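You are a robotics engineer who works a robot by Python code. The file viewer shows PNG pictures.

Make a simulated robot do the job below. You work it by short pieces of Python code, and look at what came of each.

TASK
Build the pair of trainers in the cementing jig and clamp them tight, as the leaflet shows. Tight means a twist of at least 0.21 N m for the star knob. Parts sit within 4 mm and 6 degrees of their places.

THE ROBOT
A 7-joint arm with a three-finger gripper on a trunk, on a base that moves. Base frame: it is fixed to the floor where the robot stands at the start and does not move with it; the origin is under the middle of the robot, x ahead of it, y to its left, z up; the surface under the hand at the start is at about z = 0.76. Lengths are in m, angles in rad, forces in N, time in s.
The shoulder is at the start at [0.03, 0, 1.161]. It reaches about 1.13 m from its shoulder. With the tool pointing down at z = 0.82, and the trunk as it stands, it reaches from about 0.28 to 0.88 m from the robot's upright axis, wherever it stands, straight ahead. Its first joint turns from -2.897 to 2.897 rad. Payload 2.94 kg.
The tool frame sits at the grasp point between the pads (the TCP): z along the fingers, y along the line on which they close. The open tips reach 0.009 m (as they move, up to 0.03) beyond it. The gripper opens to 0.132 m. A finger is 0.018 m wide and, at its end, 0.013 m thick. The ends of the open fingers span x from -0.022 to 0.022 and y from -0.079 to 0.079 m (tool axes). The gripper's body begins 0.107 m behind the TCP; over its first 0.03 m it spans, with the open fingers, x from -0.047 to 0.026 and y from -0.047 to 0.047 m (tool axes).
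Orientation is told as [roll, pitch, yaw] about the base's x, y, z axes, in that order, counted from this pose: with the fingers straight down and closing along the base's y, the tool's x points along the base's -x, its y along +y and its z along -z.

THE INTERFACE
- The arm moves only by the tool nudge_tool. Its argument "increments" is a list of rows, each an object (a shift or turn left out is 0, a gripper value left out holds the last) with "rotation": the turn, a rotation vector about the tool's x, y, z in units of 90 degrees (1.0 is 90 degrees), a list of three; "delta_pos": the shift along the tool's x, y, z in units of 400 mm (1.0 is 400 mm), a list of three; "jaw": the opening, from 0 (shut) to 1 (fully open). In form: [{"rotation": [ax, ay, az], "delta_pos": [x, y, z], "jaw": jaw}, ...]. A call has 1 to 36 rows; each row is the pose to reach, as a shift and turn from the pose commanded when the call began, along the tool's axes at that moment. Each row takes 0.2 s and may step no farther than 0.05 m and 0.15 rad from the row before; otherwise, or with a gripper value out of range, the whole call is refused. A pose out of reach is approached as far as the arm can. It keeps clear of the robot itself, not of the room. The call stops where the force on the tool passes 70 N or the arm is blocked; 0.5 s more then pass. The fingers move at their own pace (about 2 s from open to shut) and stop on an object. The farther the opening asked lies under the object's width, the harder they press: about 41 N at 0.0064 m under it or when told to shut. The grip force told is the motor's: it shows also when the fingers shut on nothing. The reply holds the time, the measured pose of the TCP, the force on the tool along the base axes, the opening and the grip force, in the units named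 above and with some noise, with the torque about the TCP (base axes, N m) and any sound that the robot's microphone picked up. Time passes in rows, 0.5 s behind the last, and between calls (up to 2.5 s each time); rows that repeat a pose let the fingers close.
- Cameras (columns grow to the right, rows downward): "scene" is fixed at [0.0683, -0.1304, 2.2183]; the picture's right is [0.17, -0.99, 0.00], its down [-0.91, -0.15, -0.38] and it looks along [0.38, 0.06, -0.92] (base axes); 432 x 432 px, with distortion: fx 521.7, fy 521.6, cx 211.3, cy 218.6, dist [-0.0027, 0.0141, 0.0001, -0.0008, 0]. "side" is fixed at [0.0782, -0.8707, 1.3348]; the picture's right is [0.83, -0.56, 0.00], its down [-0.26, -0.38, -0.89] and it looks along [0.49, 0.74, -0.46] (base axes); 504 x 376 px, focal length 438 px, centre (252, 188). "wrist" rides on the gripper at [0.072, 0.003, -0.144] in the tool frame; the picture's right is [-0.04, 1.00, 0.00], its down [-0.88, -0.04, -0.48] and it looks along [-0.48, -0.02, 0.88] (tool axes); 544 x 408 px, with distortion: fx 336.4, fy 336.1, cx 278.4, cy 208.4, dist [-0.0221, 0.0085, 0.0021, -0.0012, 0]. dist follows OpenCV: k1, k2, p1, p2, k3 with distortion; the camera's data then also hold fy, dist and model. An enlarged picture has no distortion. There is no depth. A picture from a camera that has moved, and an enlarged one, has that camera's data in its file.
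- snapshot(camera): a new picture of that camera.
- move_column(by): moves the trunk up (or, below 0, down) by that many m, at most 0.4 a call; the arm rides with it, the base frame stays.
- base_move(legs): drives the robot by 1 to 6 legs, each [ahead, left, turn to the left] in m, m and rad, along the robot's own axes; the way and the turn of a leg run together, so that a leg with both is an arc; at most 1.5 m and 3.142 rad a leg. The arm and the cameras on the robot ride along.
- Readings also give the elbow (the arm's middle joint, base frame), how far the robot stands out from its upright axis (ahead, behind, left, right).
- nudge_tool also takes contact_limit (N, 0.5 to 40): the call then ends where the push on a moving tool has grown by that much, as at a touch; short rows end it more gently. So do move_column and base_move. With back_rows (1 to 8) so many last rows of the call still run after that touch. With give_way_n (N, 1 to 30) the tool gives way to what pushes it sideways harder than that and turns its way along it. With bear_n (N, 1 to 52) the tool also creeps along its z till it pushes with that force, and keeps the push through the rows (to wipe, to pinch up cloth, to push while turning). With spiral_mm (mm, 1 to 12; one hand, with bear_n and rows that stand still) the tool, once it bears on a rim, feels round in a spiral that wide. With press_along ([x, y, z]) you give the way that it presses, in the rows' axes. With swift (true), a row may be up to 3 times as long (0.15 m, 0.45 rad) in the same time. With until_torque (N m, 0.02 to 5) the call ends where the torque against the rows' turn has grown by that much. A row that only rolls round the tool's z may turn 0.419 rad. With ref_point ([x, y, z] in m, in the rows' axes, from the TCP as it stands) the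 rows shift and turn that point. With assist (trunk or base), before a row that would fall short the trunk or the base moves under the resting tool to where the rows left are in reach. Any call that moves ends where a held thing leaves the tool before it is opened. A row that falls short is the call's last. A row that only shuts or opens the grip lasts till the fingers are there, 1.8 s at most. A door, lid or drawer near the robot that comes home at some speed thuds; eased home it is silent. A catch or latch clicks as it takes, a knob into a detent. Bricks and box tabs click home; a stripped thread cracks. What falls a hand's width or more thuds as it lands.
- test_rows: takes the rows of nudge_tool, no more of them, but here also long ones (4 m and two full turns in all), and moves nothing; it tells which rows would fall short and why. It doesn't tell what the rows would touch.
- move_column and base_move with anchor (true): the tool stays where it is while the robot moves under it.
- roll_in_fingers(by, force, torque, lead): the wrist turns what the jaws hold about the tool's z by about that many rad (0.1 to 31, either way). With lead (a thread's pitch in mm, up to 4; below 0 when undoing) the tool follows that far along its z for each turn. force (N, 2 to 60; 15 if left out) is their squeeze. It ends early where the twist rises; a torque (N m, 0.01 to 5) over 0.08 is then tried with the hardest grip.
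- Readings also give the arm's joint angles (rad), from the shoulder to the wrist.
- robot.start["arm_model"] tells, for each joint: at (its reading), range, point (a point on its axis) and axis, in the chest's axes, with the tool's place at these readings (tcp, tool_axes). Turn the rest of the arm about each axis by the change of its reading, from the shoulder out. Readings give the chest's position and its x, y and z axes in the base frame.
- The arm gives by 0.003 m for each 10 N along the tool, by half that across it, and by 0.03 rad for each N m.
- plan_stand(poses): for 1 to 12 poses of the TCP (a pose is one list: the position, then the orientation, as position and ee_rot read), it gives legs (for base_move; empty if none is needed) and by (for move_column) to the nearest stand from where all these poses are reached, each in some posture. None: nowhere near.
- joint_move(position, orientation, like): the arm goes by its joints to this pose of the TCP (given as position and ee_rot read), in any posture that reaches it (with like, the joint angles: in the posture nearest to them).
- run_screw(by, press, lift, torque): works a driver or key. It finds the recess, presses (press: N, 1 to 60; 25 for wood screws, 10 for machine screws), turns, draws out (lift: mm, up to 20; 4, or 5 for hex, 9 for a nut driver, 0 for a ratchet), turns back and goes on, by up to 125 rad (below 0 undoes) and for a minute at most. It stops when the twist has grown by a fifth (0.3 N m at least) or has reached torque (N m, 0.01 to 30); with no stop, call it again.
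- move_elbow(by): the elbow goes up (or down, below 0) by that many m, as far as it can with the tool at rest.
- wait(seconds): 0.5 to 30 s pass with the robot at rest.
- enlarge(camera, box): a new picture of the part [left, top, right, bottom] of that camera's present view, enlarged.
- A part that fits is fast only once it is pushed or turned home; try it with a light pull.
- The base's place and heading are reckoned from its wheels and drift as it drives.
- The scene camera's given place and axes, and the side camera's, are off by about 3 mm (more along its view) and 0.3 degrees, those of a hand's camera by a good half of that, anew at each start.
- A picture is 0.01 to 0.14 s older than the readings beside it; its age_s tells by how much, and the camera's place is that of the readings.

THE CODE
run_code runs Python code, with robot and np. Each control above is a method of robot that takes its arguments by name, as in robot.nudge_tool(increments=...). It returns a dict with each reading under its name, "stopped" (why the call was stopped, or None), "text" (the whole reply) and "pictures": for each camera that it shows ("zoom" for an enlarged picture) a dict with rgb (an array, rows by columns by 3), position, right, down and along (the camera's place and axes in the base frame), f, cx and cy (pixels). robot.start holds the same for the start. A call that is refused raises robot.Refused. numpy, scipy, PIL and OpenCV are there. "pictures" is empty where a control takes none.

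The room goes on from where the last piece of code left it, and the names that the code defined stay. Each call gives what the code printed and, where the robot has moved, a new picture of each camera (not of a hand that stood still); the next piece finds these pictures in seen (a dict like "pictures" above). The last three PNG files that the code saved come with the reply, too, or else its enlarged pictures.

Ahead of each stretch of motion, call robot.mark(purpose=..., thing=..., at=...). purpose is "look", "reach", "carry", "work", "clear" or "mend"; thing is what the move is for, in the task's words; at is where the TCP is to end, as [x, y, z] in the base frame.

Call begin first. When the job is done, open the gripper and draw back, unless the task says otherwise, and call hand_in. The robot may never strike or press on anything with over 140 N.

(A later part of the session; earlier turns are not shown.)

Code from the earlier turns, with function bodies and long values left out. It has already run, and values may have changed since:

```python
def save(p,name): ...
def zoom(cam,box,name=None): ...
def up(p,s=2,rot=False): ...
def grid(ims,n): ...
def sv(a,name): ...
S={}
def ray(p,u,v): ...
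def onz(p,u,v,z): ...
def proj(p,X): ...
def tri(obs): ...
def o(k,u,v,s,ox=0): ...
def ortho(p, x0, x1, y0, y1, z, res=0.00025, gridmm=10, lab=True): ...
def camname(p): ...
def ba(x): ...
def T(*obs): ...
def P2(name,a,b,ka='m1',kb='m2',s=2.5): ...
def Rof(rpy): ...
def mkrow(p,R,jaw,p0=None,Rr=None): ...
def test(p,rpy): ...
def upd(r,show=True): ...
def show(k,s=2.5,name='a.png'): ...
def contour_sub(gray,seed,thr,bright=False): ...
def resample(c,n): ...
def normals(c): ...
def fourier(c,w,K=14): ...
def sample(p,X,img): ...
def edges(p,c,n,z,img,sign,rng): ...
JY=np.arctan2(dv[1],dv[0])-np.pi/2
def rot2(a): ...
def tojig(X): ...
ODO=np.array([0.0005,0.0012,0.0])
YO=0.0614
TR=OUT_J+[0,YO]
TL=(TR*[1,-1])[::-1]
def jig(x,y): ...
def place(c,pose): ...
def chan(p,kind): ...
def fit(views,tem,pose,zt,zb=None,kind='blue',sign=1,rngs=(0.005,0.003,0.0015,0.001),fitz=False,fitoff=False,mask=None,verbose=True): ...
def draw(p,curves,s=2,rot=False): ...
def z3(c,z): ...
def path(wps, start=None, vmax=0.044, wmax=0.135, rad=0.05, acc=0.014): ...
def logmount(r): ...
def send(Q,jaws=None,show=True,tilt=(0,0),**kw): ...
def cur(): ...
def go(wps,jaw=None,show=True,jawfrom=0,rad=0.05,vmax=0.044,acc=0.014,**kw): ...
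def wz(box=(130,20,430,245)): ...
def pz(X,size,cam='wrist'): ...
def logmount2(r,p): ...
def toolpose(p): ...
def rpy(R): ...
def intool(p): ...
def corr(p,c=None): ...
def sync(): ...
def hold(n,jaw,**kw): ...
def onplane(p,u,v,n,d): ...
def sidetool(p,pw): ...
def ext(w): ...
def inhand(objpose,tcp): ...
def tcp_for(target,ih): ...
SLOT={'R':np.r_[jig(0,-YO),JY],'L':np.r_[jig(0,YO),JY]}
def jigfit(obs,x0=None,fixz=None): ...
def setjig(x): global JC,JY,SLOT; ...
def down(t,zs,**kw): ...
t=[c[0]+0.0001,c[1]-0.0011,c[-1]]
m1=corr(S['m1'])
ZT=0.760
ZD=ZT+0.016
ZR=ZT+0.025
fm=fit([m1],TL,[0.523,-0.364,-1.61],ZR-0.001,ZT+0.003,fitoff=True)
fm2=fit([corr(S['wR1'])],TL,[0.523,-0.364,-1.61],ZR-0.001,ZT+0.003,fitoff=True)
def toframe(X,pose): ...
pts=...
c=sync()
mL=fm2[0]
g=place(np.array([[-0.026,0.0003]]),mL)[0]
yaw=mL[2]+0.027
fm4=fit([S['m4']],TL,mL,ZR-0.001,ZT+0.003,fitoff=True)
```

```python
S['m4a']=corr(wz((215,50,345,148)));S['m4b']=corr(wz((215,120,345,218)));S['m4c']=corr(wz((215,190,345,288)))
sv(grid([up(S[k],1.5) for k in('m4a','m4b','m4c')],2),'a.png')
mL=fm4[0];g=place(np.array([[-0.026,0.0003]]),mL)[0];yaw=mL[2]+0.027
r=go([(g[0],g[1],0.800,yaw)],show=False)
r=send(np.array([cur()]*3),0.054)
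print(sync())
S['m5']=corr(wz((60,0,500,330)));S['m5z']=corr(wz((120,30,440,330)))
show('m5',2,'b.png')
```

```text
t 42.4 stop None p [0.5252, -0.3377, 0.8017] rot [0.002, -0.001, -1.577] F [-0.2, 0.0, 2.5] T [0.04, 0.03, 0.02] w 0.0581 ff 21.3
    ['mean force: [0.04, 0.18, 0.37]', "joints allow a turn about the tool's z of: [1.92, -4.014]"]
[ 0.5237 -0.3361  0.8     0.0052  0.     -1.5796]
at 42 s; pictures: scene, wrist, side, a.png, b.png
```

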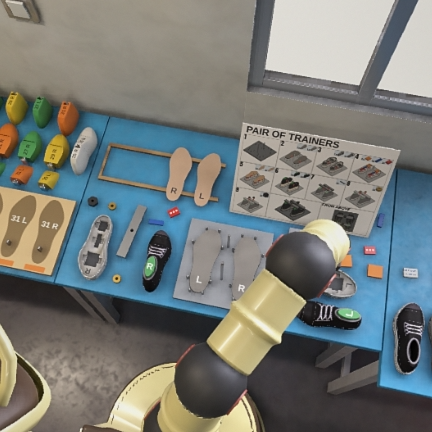

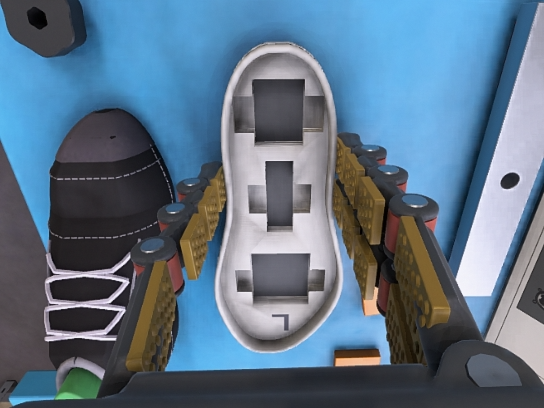

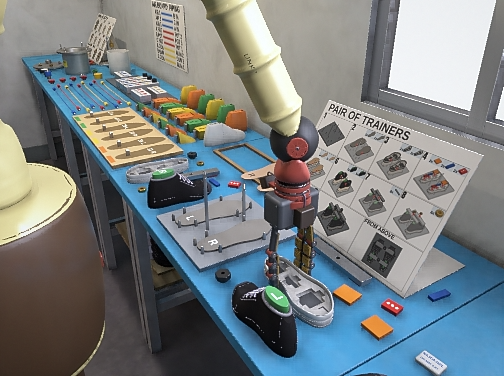

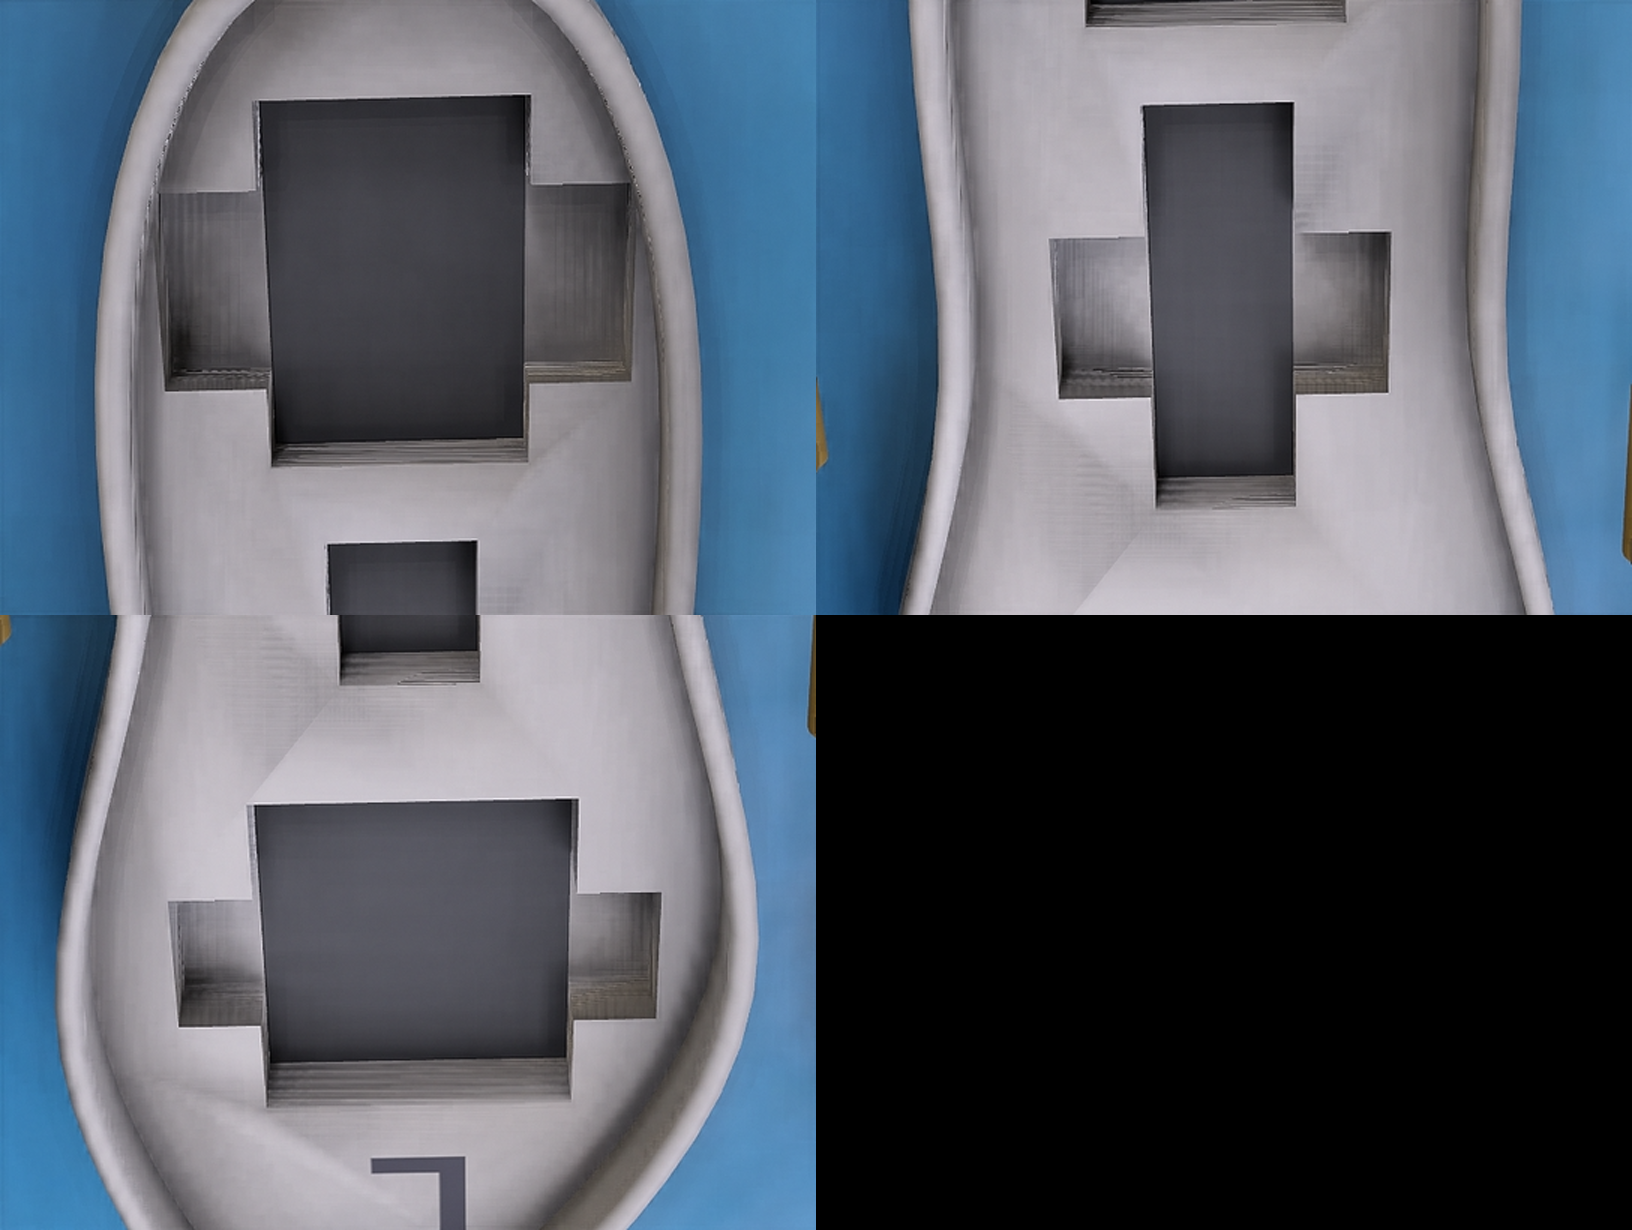

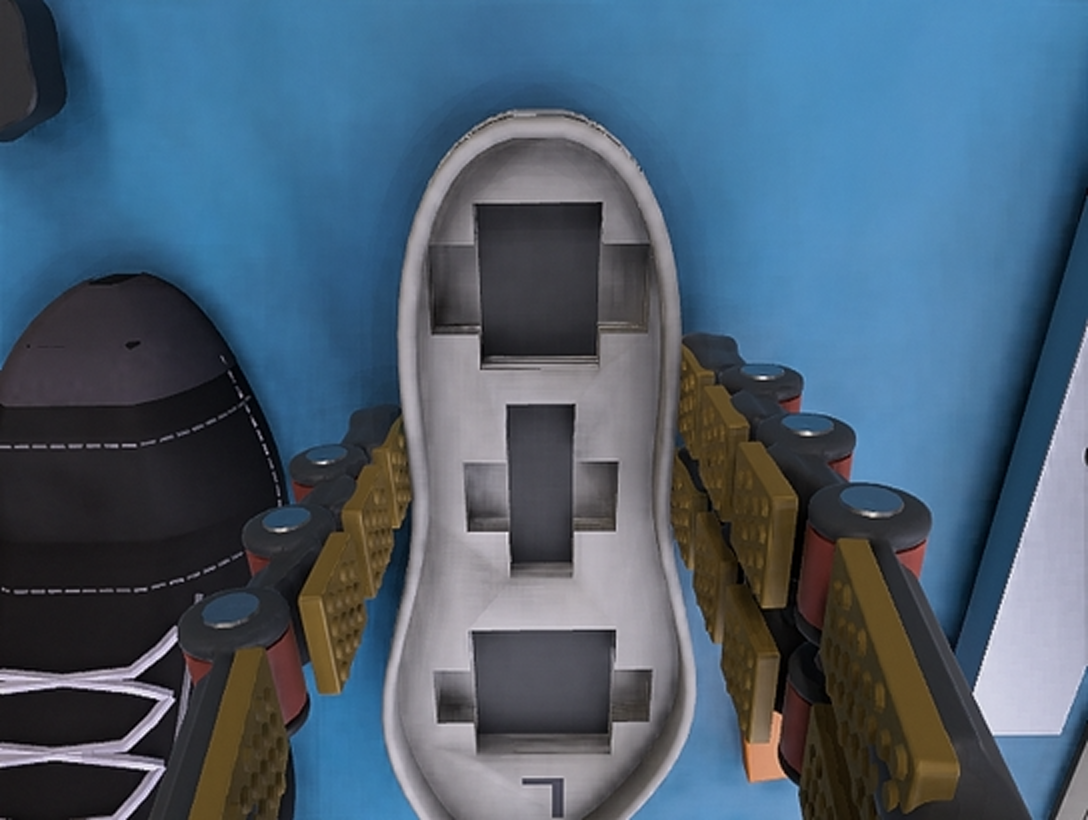

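```python
C4={'m4a':(0,0,[(253,101),(531,95),(528,462),(271,467),(159,193),(629,183),(630,381),(165,391)]),
'm4b':(816,0,[(1141,106),(1294,102),(1296,506),(1156,508),(1049,239),(1391,232),(1388,392),(1059,399)]),
'm4c':(0,615,[(247,805),(578,798),(571,1100),(266,1107),(168,902),(661,892),(656,1018),(179,1027)])}
for zd in(0.774,0.776,0.778):
    print(zd)
    for k,(ox,oy,v) in C4.items():
        v=(np.array(v)-[ox,oy])/1.5;print((toframe(onz(S[k],v[:,0],v[:,1],zd),mL)*1000).round(1).tolist())
a=corr(S['m2'])
for nm,(u,v) in{'floor':(750,492),'top':(756,449)}.items(): print(nm,proj(a,np.r_[place(np.array([[0.0226,0.0186]]),mL)[0],0.776])*2.5,proj(a,np.r_[place(np.array([[0.0226,0.0186]]),mL)[0],0.768])*2.5)
```

```text
0.774
[[-78.7, -12.6], [-78.6, 12.9], [-44.9, 12.8], [-45.0, -12.7], [-71.0, -21.8], [-70.8, 22.1], [-52.6, 22.7], [-52.7, -22.7]]
[[-37.1, -7.6], [-37.1, 7.7], [8.4, 7.7], [8.3, -7.8], [-23.3, -17.7], [-23.2, 17.7], [-5.1, 17.7], [-5.1, -17.7]]
[[23.6, -18.9], [23.5, 18.7], [66.8, 18.6], [67.0, -19.1], [36.5, -28.9], [36.5, 28.6], [54.6, 28.7], [54.6, -29.0]]
0.776
[[-78.9, -12.5], [-78.8, 12.8], [-45.5, 12.7], [-45.6, -12.6], [-71.2, -21.6], [-71.1, 21.9], [-53.1, 22.5], [-53.2, -22.5]]
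[[-37.7, -7.5], [-37.7, 7.7], [7.4, 7.7], [7.3, -7.7], [-24.0, -17.5], [-23.9, 17.5], [-6.0, 17.5], [-6.0, -17.5]]
[[22.4, -18.7], [22.3, 18.6], [65.2, 18.5], [65.4, -18.9], [35.2, -28.6], [35.2, 28.4], [53.1, 28.4], [53.1, -28.7]]
0.778
[[-79.1, -12.3], [-79.0, 12.7], [-46.0, 12.6], [-46.1, -12.4], [-71.5, -21.4], [-71.3, 21.7], [-53.5, 22.3], [-53.6, -22.2]]
[[-38.3, -7.4], [-38.3, 7.6], [6.4, 7.6], [6.3, -7.6], [-24.7, -17.3], [-24.7, 17.4], [-6.9, 17.3], [-6.9, -17.4]]
[[21.2, -18.5], [21.2, 18.4], [63.6, 18.3], [63.8, -18.7], [33.9, -28.3], [33.8, 28.1], [51.6, 28.2], [51.6, -28.4]]
floor [762.5797 449.0839] [759.6517 485.4205]
top [762.5797 449.0839] [759.6517 485.4205]
at 42 s; pictures: none, as the robot has not moved
```

```python
PK={'heel':(-0.0622,0.0166,0.01255),'mid':(-0.0154,0.02245,0.0076),'fore':(0.0433,0.0214,0.01855)}
def seg(a,b,n,step=0.001,m=0.0008):
    a=np.array(a);b=np.array(b);L=np.linalg.norm(b-a);k=max(2,int((L-2*m)/step));t=np.linspace(m/L,1-m/L,k)[:,None]
    return a+(b-a)*t,np.tile(n,(k,1))
def pocket_tem(which=('heel','mid','fore')):
    P=[];N=[]
    for k in which:
        cx,hx,hy=PK[k];nx=0.00895;ny=hy+0.0099
        L=[seg((cx-hx,-hy),(cx-hx,hy),(-1,0)),seg((cx+hx,-hy),(cx+hx,hy),(1,0))]
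        for s in(-1,1):
            L+=[seg((cx-hx,s*hy),(cx-nx,s*hy),(0,s)),seg((cx+nx,s*hy),(cx+hx,s*hy),(0,s)),seg((cx-nx,s*hy),(cx-nx,s*(ny-0.001)),(-1,0)),seg((cx+nx,s*hy),(cx+nx,s*(ny-0.001)),(1,0))]
            if k!='heel': L+=[seg((cx-nx,s*ny),(cx+nx,s*ny),(0,s))]
        for a,b in L: P.append(a);N.append(b)
    return np.vstack(P),np.vstack(N).astype(float)
def fit2(views,tem,n0,pose,z0,kind='log',sign=1,rngs=(0.003,0.002,0.001,0.0007),fitz=True,tilt=False,verbose=True,maskf=None):
    pose=np.array(pose,float);z0=float(z0);imgs=[chan(p,kind) for p in views];gx=np.zeros(2)
    for it,rng in enumerate(rngs):
        A=[];b=[];W=[]
        for p,img in zip(views,imgs):
            c=place(tem,pose);n=n0@rot2(pose[2]).T;z=z0+tem@gx
            face=((p['position'][:2]-c)*n).sum(1)
            d,w=edges(p,c,n,z,img,sign,rng)
            if maskf is not None: w=w*maskf(p,z3(c,z0))
            r=c-pose[:2];J=[n[:,0],n[:,1],-n[:,0]*r[:,1]+n[:,1]*r[:,0]];jz=-face/(p['position'][2]-z)
            if fitz and it>0: J.append(jz)
            if tilt and it>1: J.append(jz*tem[:,0])
            A.append(np.stack(J,1));b.append(d);W.append(np.clip(w/(np.percentile(w[w>0],40)+1e-9),0,1)**2)
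        A=np.vstack(A);b=np.concatenate(b);W=np.concatenate(W);ww=W.copy()
        for i in range(15):
            x=np.linalg.lstsq(A*ww[:,None],b*ww,rcond=None)[0];e=A@x-b;ww=W/(1+(e/(rng/5))**2)
        pose+=x[:3]
        if fitz and it>0: z0+=x[3]
        if tilt and it>1: gx[0]+=x[4]
    good=ww>0.3
    if verbose: print('fit2',pose,'z %.4f slope %.4f rms %.2fmm n=%d/%d'%(z0,gx[0],1000*np.sqrt(np.mean(e[good]**2)),good.sum(),len(good)))
    return pose,z0
PT,PN=pocket_tem()
fit2([S['m4a'],S['m4b'],S['m4c']],PT,PN,mL,0.7768)
pm,zm=fit2([S['m5z']],PT,PN,mL,0.7768)
c=sync();ih=inhand(pm,c);dzm=c[2]-zm;t=tcp_for(SLOT['L'],ih);print(ih,dzm,t)
robot.mark(purpose='carry',thing='left midsole',at=[t[0],t[1],0.814])
r=go([(c[0],c[1],0.90,c[-1]),(0.50,-0.25,1.0,-1.0),(t[0],t[1],1.0,t[2]),(t[0],t[1],0.842,t[2])],rad=[0.05,0.08,0.035])
print(sync())
S['j8']=corr(wz((120,30,440,330)));S['j8z']=corr(wz((140,0,440,225)));S['j8z2']=corr(wz((140,160,440,385)))
show('j8z',2,'a.png');show('j8z2',2,'b.png')
```

```text
fit2 [ 0.5227 -0.3635 -1.6113] z 0.7771 slope 0.0000 rms 0.09mm n=282/1194
fit2 [ 0.5224 -0.3641 -1.6138] z 0.7762 slope 0.0000 rms 0.10mm n=191/398
[ 0.0281 -0.0011 -0.0343] 0.023764468910042025 [ 0.4952 -0.0239 -0.0035]
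t 47.5 stop None p [0.4949, -0.023, 0.8412] rot [-0.004, 0.003, -0.003] F [0.3, -0.6, -1.2] T [0.0, 0.01, -0.02] w 0.0581 ff 21.5
    ["joints allow a turn about the tool's z of: [2.793, -2.967]"]
[ 0.4945 -0.0234  0.8408 -0.0009  0.0018 -0.0045]
at 48 s; pictures: scene, wrist, side, a.png, b.png
```

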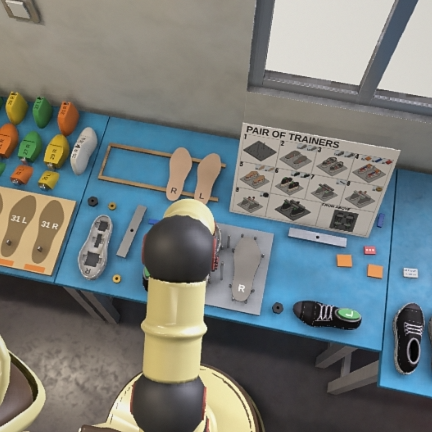

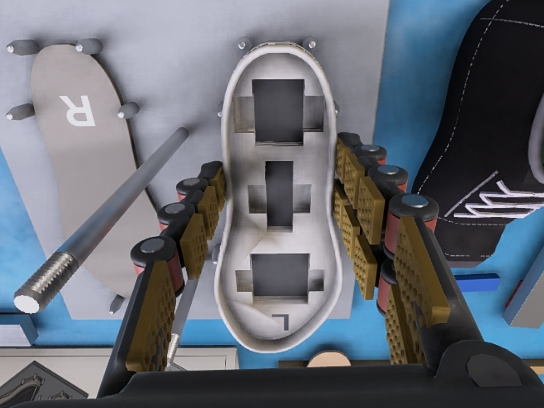

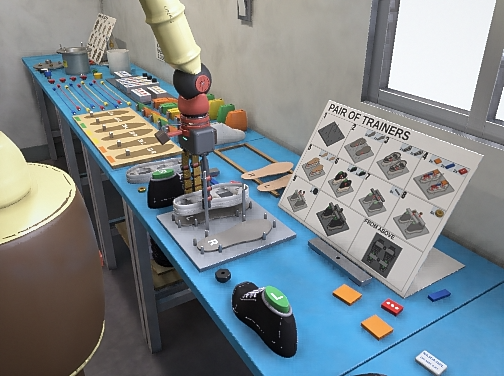

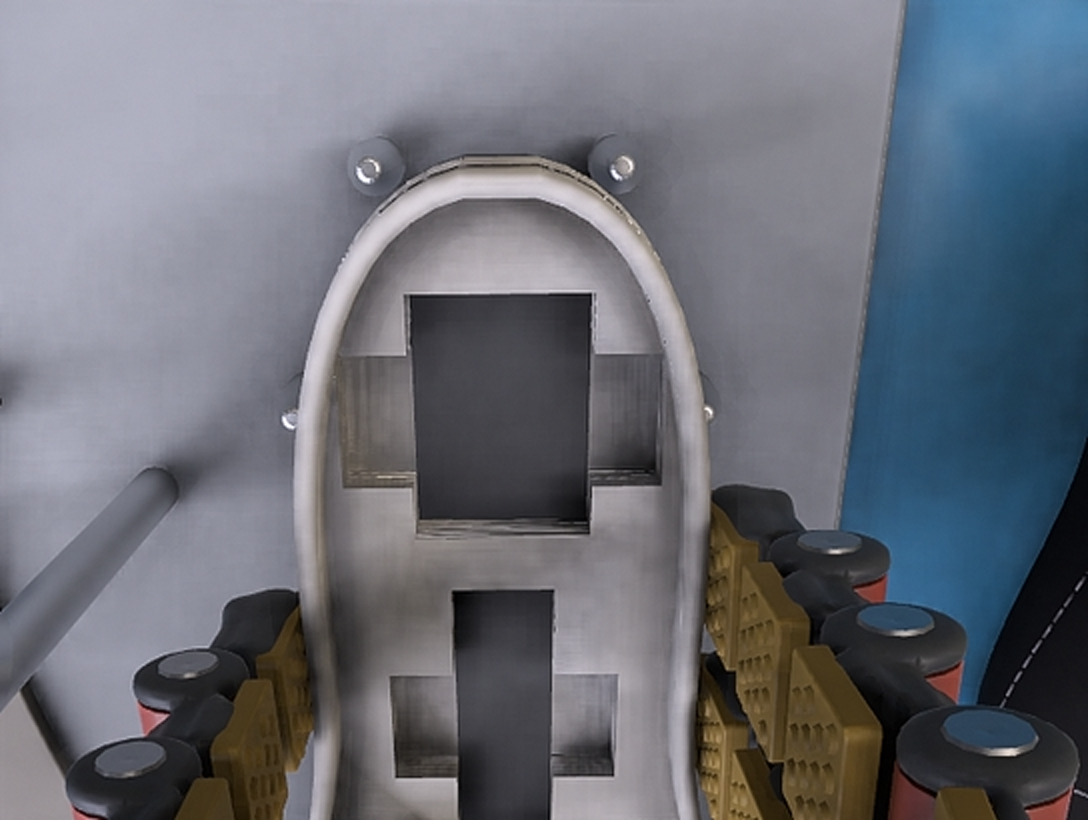

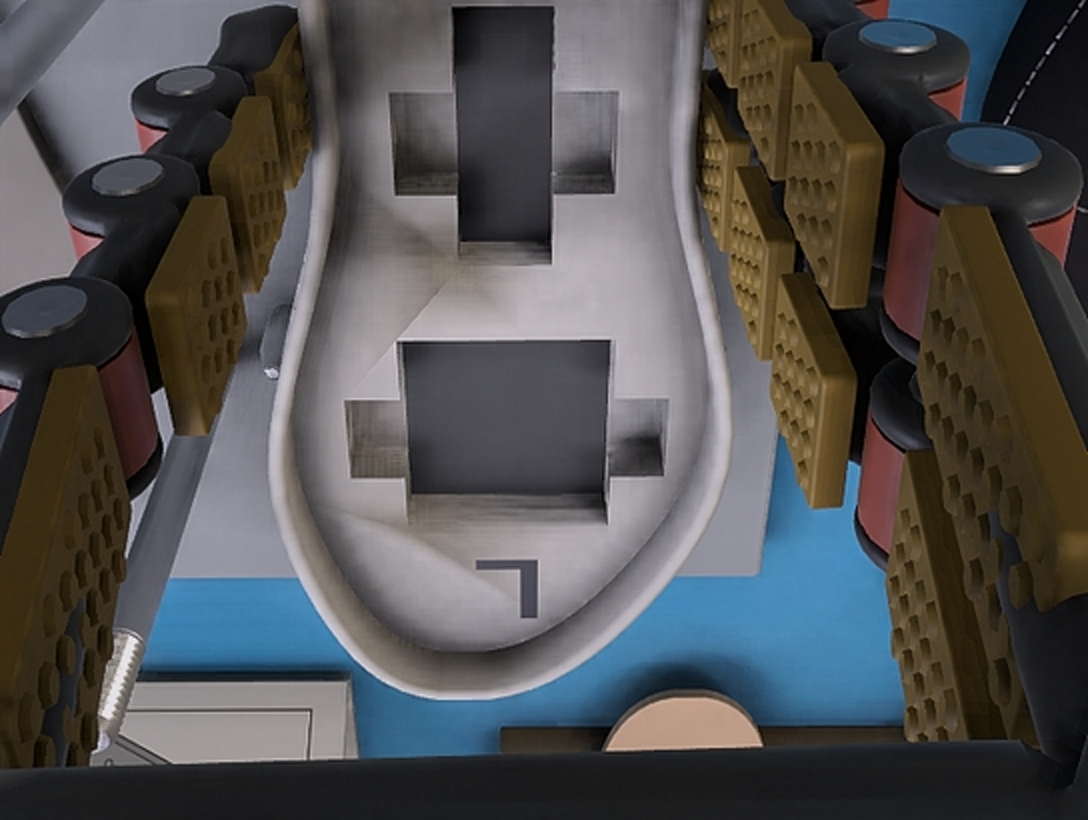

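```python
x8=jigfit([('L1',S['j8z'],368/2,170/2),('L2',S['j8z'],622/2,167/2),('L3',S['j8z'],291/2,420/2),('L4',S['j8z'],705/2,413/2),('L5',S['j8z2'],272/2,373/2)],fixz=0.7885)
c=sync();pm,zm=fit2([S['j8']],PT,PN,np.r_[place(ih[None,:2],[c[0],c[1],c[-1]])[0],c[-1]+ih[2]],c[2]-dzm)
tg=np.r_[x8[:2]+rot2(x8[2])@[0,YO],(x8[2]+JY)/2];ih=inhand(pm,c);t=tcp_for(tg,ih);print(tg,t,c)
if np.linalg.norm(t[:2]-c[:2])<0.003:
    r=down(t,[0.837,0.833,0.829,0.825,0.821,0.818,0.8155,0.814,0.8125,0.811],contact_limit=6)
    c=sync();print(c)
    S['j9']=corr(wz((120,30,440,370)));S['j9s']=zoom('side',[160,175,260,250]);fit2([S['j9']],PT,PN,tg,c[2]-dzm)
    show('j9s',2,'b.png')
```

```text
jig [ 0.5208 -0.0877 -0.0388  0.789 ] res 1.24
fit2 [ 0.5226 -0.0249 -0.0394] z 0.8169 slope 0.0000 rms 0.11mm n=167/398
[ 0.5231 -0.0263 -0.0383] [ 0.4951 -0.0248 -0.0034] [ 0.4945 -0.0234  0.8408 -0.0009  0.0018 -0.0045]
t 49.9 stop stopped in row 9: the force on the tool changed by as much as was asked; the commanded pose now lies on the row's line, as far along as the tool got p [0.4943, -0.0259, 0.8182] rot [-0.002, 0.003, -0.002] F [-0.9, 0.6, -1.3] T [0.05, -0.02, 0.06] w 0.0581 ff 21.1
    ["joints allow a turn about the tool's z of: [2.793, -2.967]", "stopped in row 9: the force on the tool changed by as much as was asked; the commanded pose now lies on the row's line, as far along as the tool got"]
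[ 0.4951 -0.0245  0.8164 -0.0019  0.0031 -0.003 ]
fit2 [ 0.5232 -0.0258 -0.0396] z 0.7924 slope 0.0000 rms 0.09mm n=156/398
at 50 s; pictures: scene, wrist, side, b.png
```

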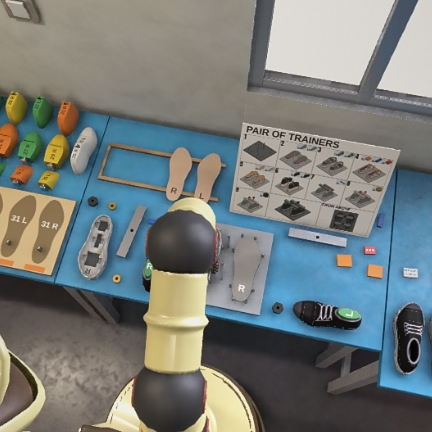

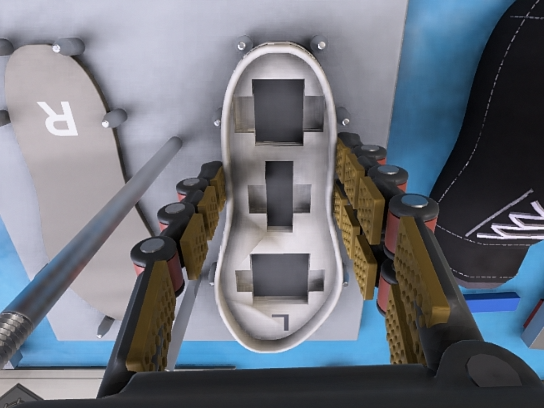

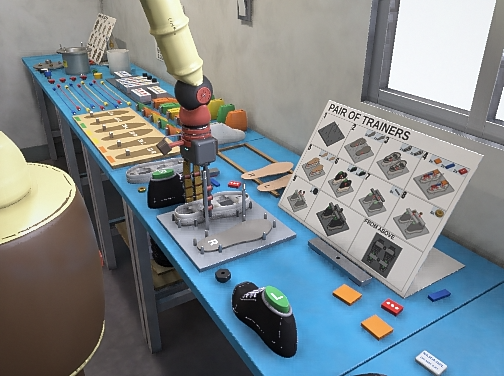

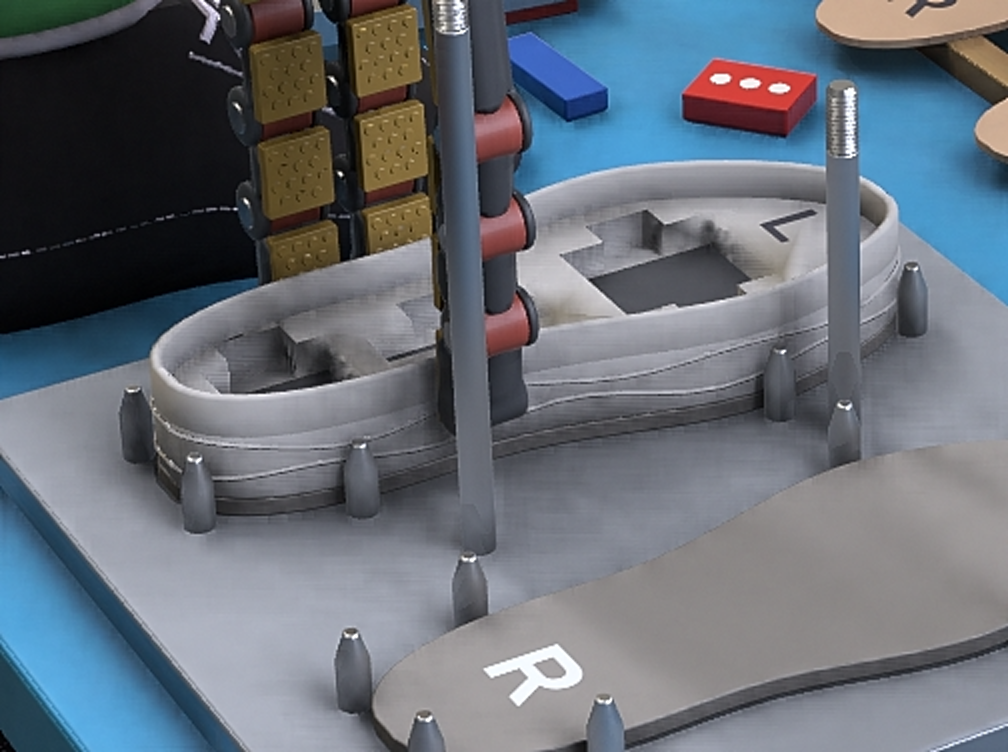

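```python
pL=corr(S['sL'])
mR,_,_=fit([pL],TR,[0.52,0.29,np.pi],ZR-0.003,ZT+0.001,fitoff=True)
mR2,_=fit2([pL],PT,PN,mR,0.774,fitz=False)
mR=mR2+[0.001,-0.003,0]
c=sync()
robot.mark(purpose='clear',thing='left midsole',at=[c[0],c[1],0.93])
hold(2,0.066,show=False)
g=place(np.array([[-0.026,0.0003]]),mR)[0];yaw=mR[2]+0.03
robot.mark(purpose='reach',thing='right midsole',at=[g[0],g[1],0.80])
r=go([(c[0],c[1]+0.003,0.93,c[-1]),(0.51,0.08,0.95,0.5),(g[0],g[1],0.92,yaw-0.3),(g[0],g[1],0.835,yaw)],rad=[0.04,0.08,0.05],jaw=0.072,jawfrom=8,vmax=0.046)
print(sync())
S['m6']=corr(wz((60,0,500,330)));S['m6z']=corr(wz((160,20,400,300)));S['j10s']=zoom('side',[150,170,290,275])
fm6=fit([S['m6']],TR,mR,ZR-0.001,ZT+0.003,fitoff=True);pm6=fit2([S['m6z']],PT,PN,fm6[0],0.7768)
show('m6',2,'a.png');show('j10s',2,'b.png')
```

```text
fit [0.517  0.2948 3.0954] dz 0.0000 off 0.0008 rms 0.12mm n=131
fit2 [0.5165 0.2954 3.0926] z 0.7740 slope 0.0000 rms 0.11mm n=129/398
t 57.1 stop None p [0.5448, 0.2912, 0.8349] rot [0.003, 0.0, 3.123] F [0.7, -0.9, 0.3] T [0.01, 0.0, 0.01] w 0.0722 ff 0.1
    ["joints allow a turn about the tool's z of: [5.411, -0.524]"]
[0.5428 0.2907 0.8348 0.0058 0.0008 3.1231]
fit [0.5175 0.2913 3.093 ] dz 0.0000 off -0.0000 rms 0.11mm n=153
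fit2 [0.5173 0.2913 3.0934] z 0.7762 slope 0.0000 rms 0.11mm n=189/398
at 57 s; pictures: scene, wrist, side, a.png, b.png
```

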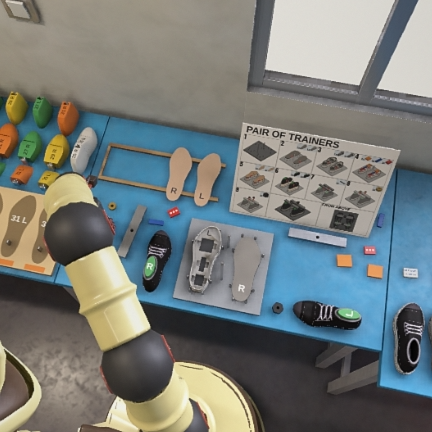

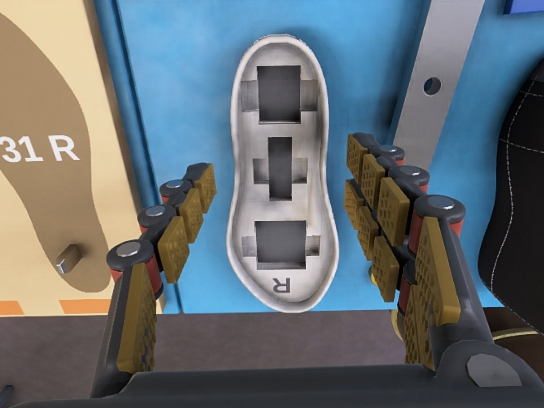

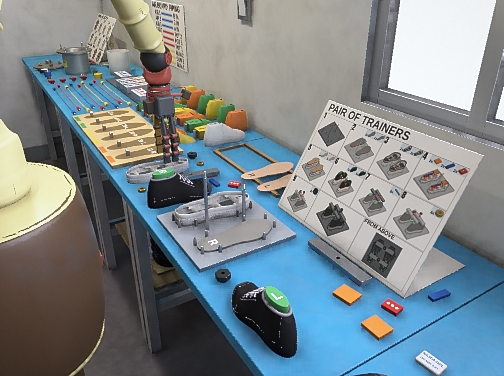

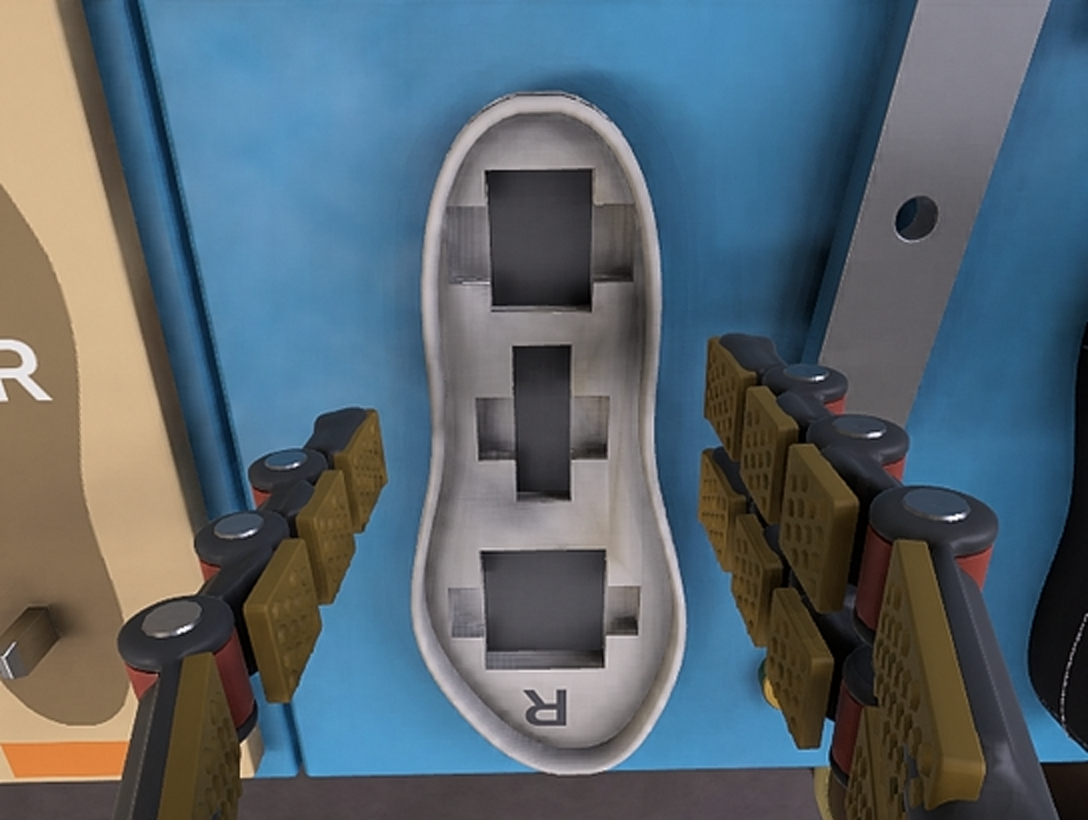

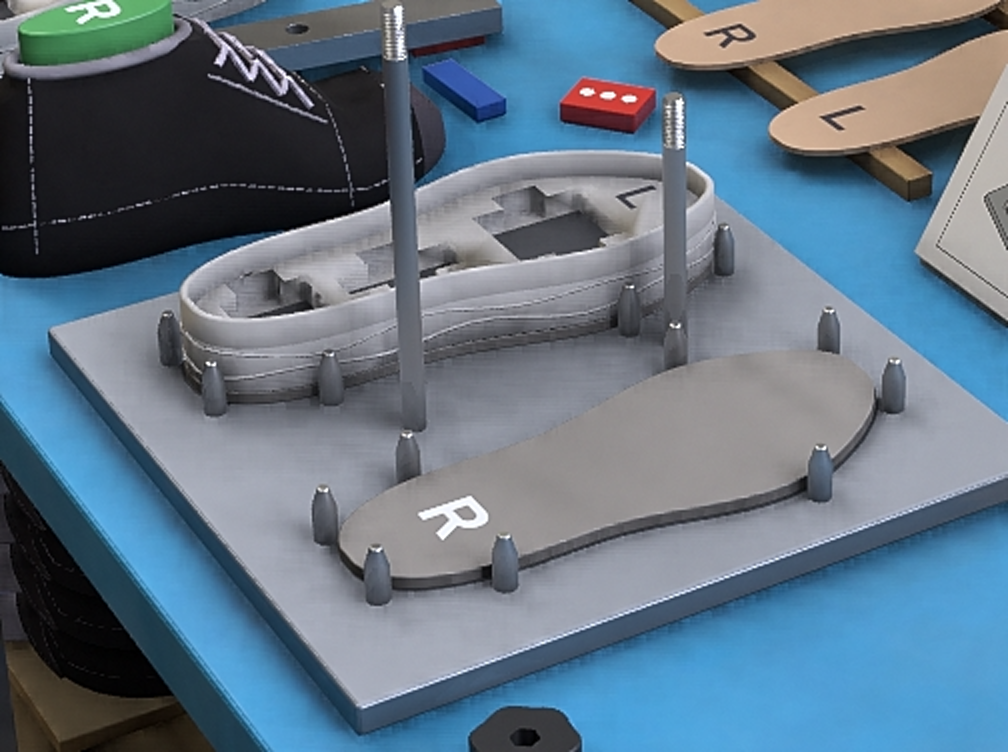

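```python
mR=pm6[0];g=place(np.array([[-0.027,0.0006]]),mR)[0];yaw=mR[2]+0.032
r=go([(g[0],g[1],0.800,yaw)],show=False)
r=send(np.array([cur()]*3),0.054)
c=sync();print(c)
S['m7z']=corr(wz((120,30,440,330)));pm,zm=fit2([S['m7z']],PT,PN,mR,0.7768)
ih=inhand(pm,c);dzm=c[2]-zm;t=tcp_for(SLOT['R'],ih);print(ih,dzm,t)
assert 0.056<r['grip_width']<0.061
robot.mark(purpose='carry',thing='right midsole',at=[t[0],t[1],0.815])
r=go([(c[0],c[1],0.90,c[-1]-0.15),(0.52,0.12,1.0,1.3),(t[0],t[1],1.0,t[2]),(t[0],t[1],0.842,t[2])],rad=[0.05,0.08,0.035],vmax=0.046)
print(sync())
S['j11']=corr(wz((120,30,440,330)));S['j11z']=corr(wz((140,0,440,225)));S['j11z2']=corr(wz((140,160,440,385)))
show('j11z',2,'a.png');show('j11z2',2,'b.png')
```

```text
t 59.7 stop None p [0.5462, 0.2895, 0.8] rot [-0.004, 0.0, 3.131] F [0.2, 0.0, 0.9] T [-0.05, 0.17, 0.02] w 0.0583 ff 21.8
    ['mean force: [-0.08, -0.2, 0.1]', "joints allow a turn about the tool's z of: [5.411, -0.349]"]
[ 0.5457  0.2889  0.801  -0.0016  0.0031  3.1315]
fit2 [0.5178 0.2906 3.0953] z 0.7758 slope 0.0000 rms 0.09mm n=154/398
[ 0.0279 -0.0015 -0.0362] 0.025191661777284158 [ 0.4907 -0.1462 -0.0016]
t 66.8 stop None p [0.4893, -0.1467, 0.8404] rot [0.004, 0.004, -0.007] F [-0.2, -0.2, -0.6] T [-0.01, -0.01, -0.03] w 0.0583 ff 22.1
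    ["joints allow a turn about the tool's z of: [3.142, -2.793]"]
[ 0.4879 -0.1458  0.8395  0.004   0.0044 -0.0065]
at 67 s; pictures: scene, wrist, side, a.png, b.png
```

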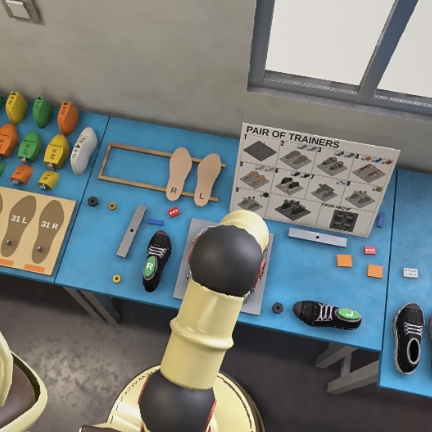

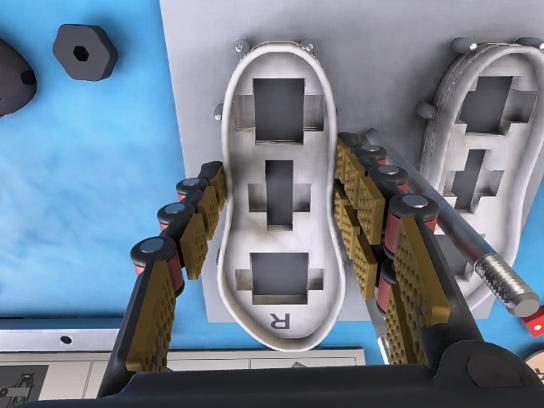

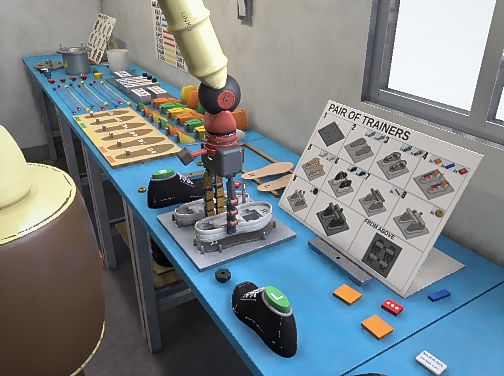

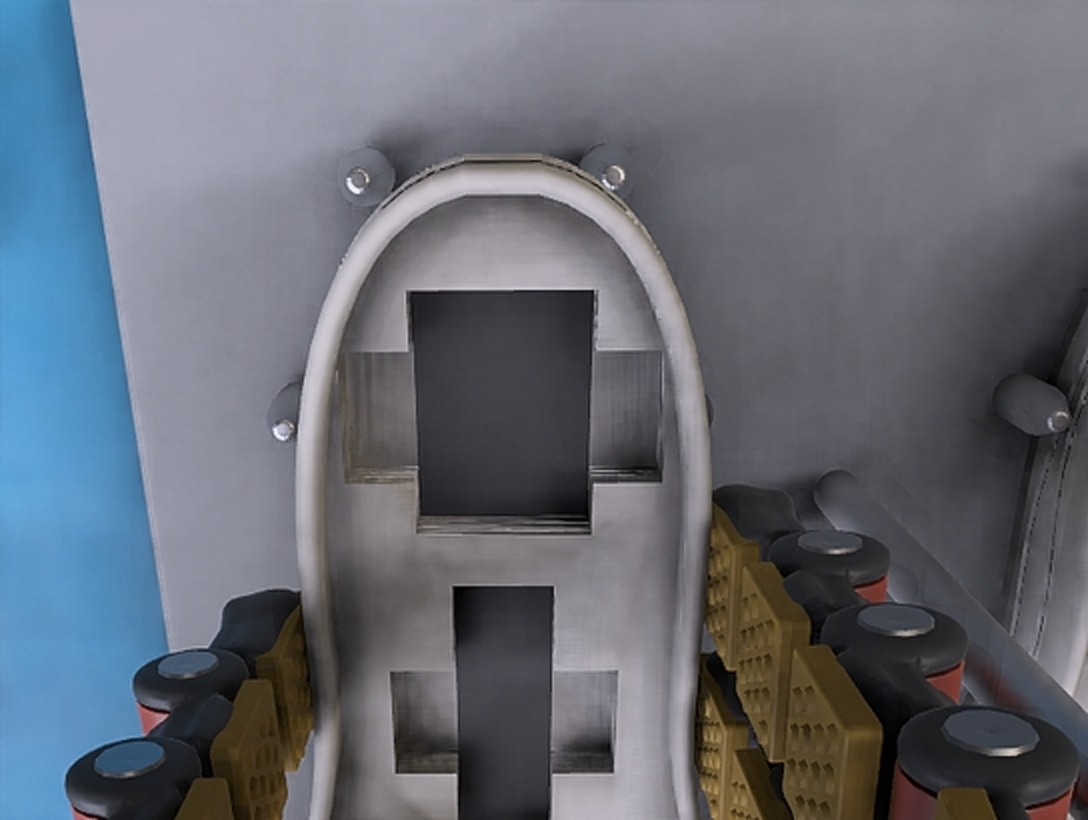

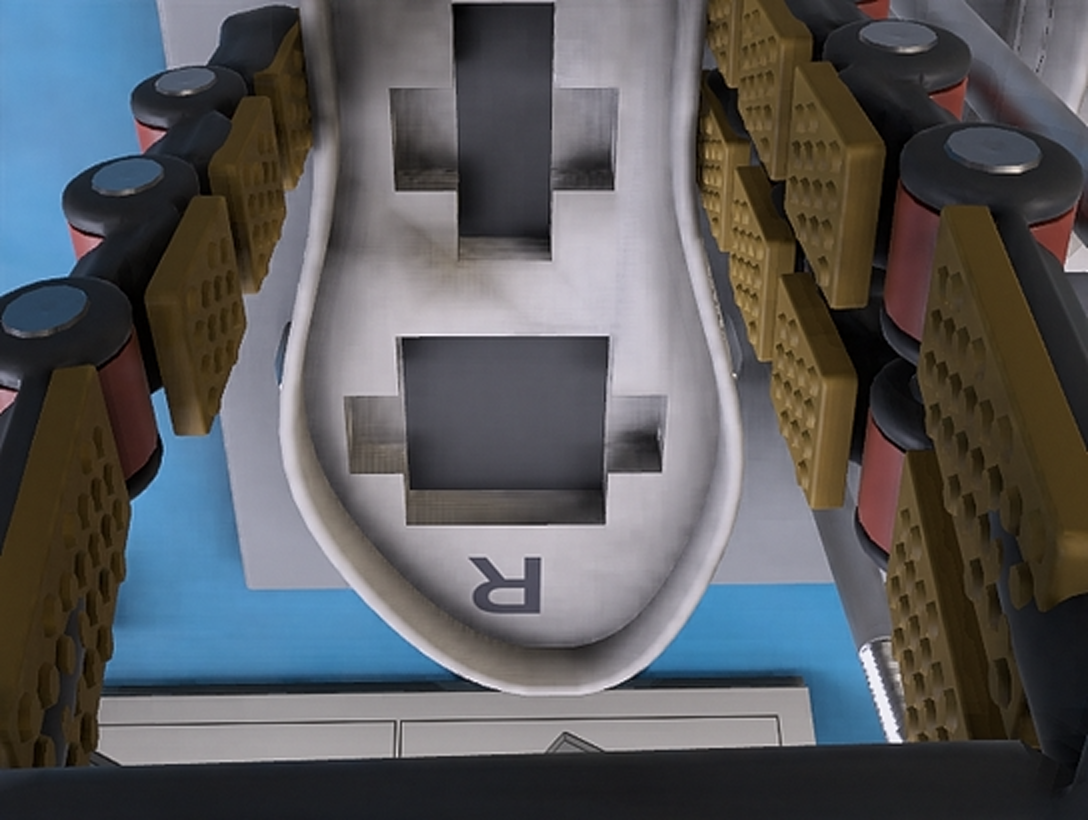

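```python
x11=jigfit([('R1',S['j11z'],357/2,181/2),('R2',S['j11z'],613/2,176/2),('R3',S['j11z'],283/2,430/2),('L3',S['j11z'],1059/2,420/2)],fixz=0.7885)
c=sync();pm,zm=fit2([S['j11']],PT,PN,np.r_[place(ih[None,:2],[c[0],c[1],c[-1]])[0],c[-1]+ih[2]],c[2]-dzm)
tg=np.r_[x11[:2]+rot2(x11[2])@[0,-YO],(x11[2]+JY)/2];ih=inhand(pm,c);t=tcp_for(tg,ih);print(tg,t,c)
if np.linalg.norm(t[:2]-c[:2])<0.005:
    r=down(t,[0.838,0.834,0.830,0.826,0.822,0.819,0.817,0.8155,0.814,0.8125],contact_limit=6)
    c=sync();print(c)
    S['j12']=corr(wz((120,30,440,370)));S['j12s']=zoom('side',[180,185,280,260]);fit2([S['j12']],PT,PN,tg,c[2]-dzm)
    show('j12s',2,'b.png')
```

```text
jig [ 0.52   -0.087  -0.0365  0.789 ] res 0.48
fit2 [ 0.5156 -0.1473 -0.0419] z 0.8147 slope 0.0000 rms 0.11mm n=183/398
[ 0.5177 -0.1483 -0.0371] [ 0.49   -0.1469 -0.0017] [ 0.4879 -0.1458  0.8395  0.004   0.0044 -0.0065]
t 69.2 stop stopped in row 9: the force on the tool changed by as much as was asked; the commanded pose now lies on the row's line, as far along as the tool got p [0.4906, -0.1467, 0.8178] rot [-0.003, -0.004, 0.001] F [0.2, -0.5, -0.5] T [0.0, 0.02, 0.0] w 0.0583 ff 22.7
    ["joints allow a turn about the tool's z of: [3.142, -2.793]", "stopped in row 9: the force on the tool changed by as much as was asked; the commanded pose now lies on the row's line, as far along as the tool got"]
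[ 0.4899 -0.146   0.8177 -0.0016 -0.0024  0.0018]
fit2 [ 0.5176 -0.1475 -0.035 ] z 0.7938 slope 0.0000 rms 0.08mm n=174/398
at 69 s; pictures: scene, wrist, side, b.png
```

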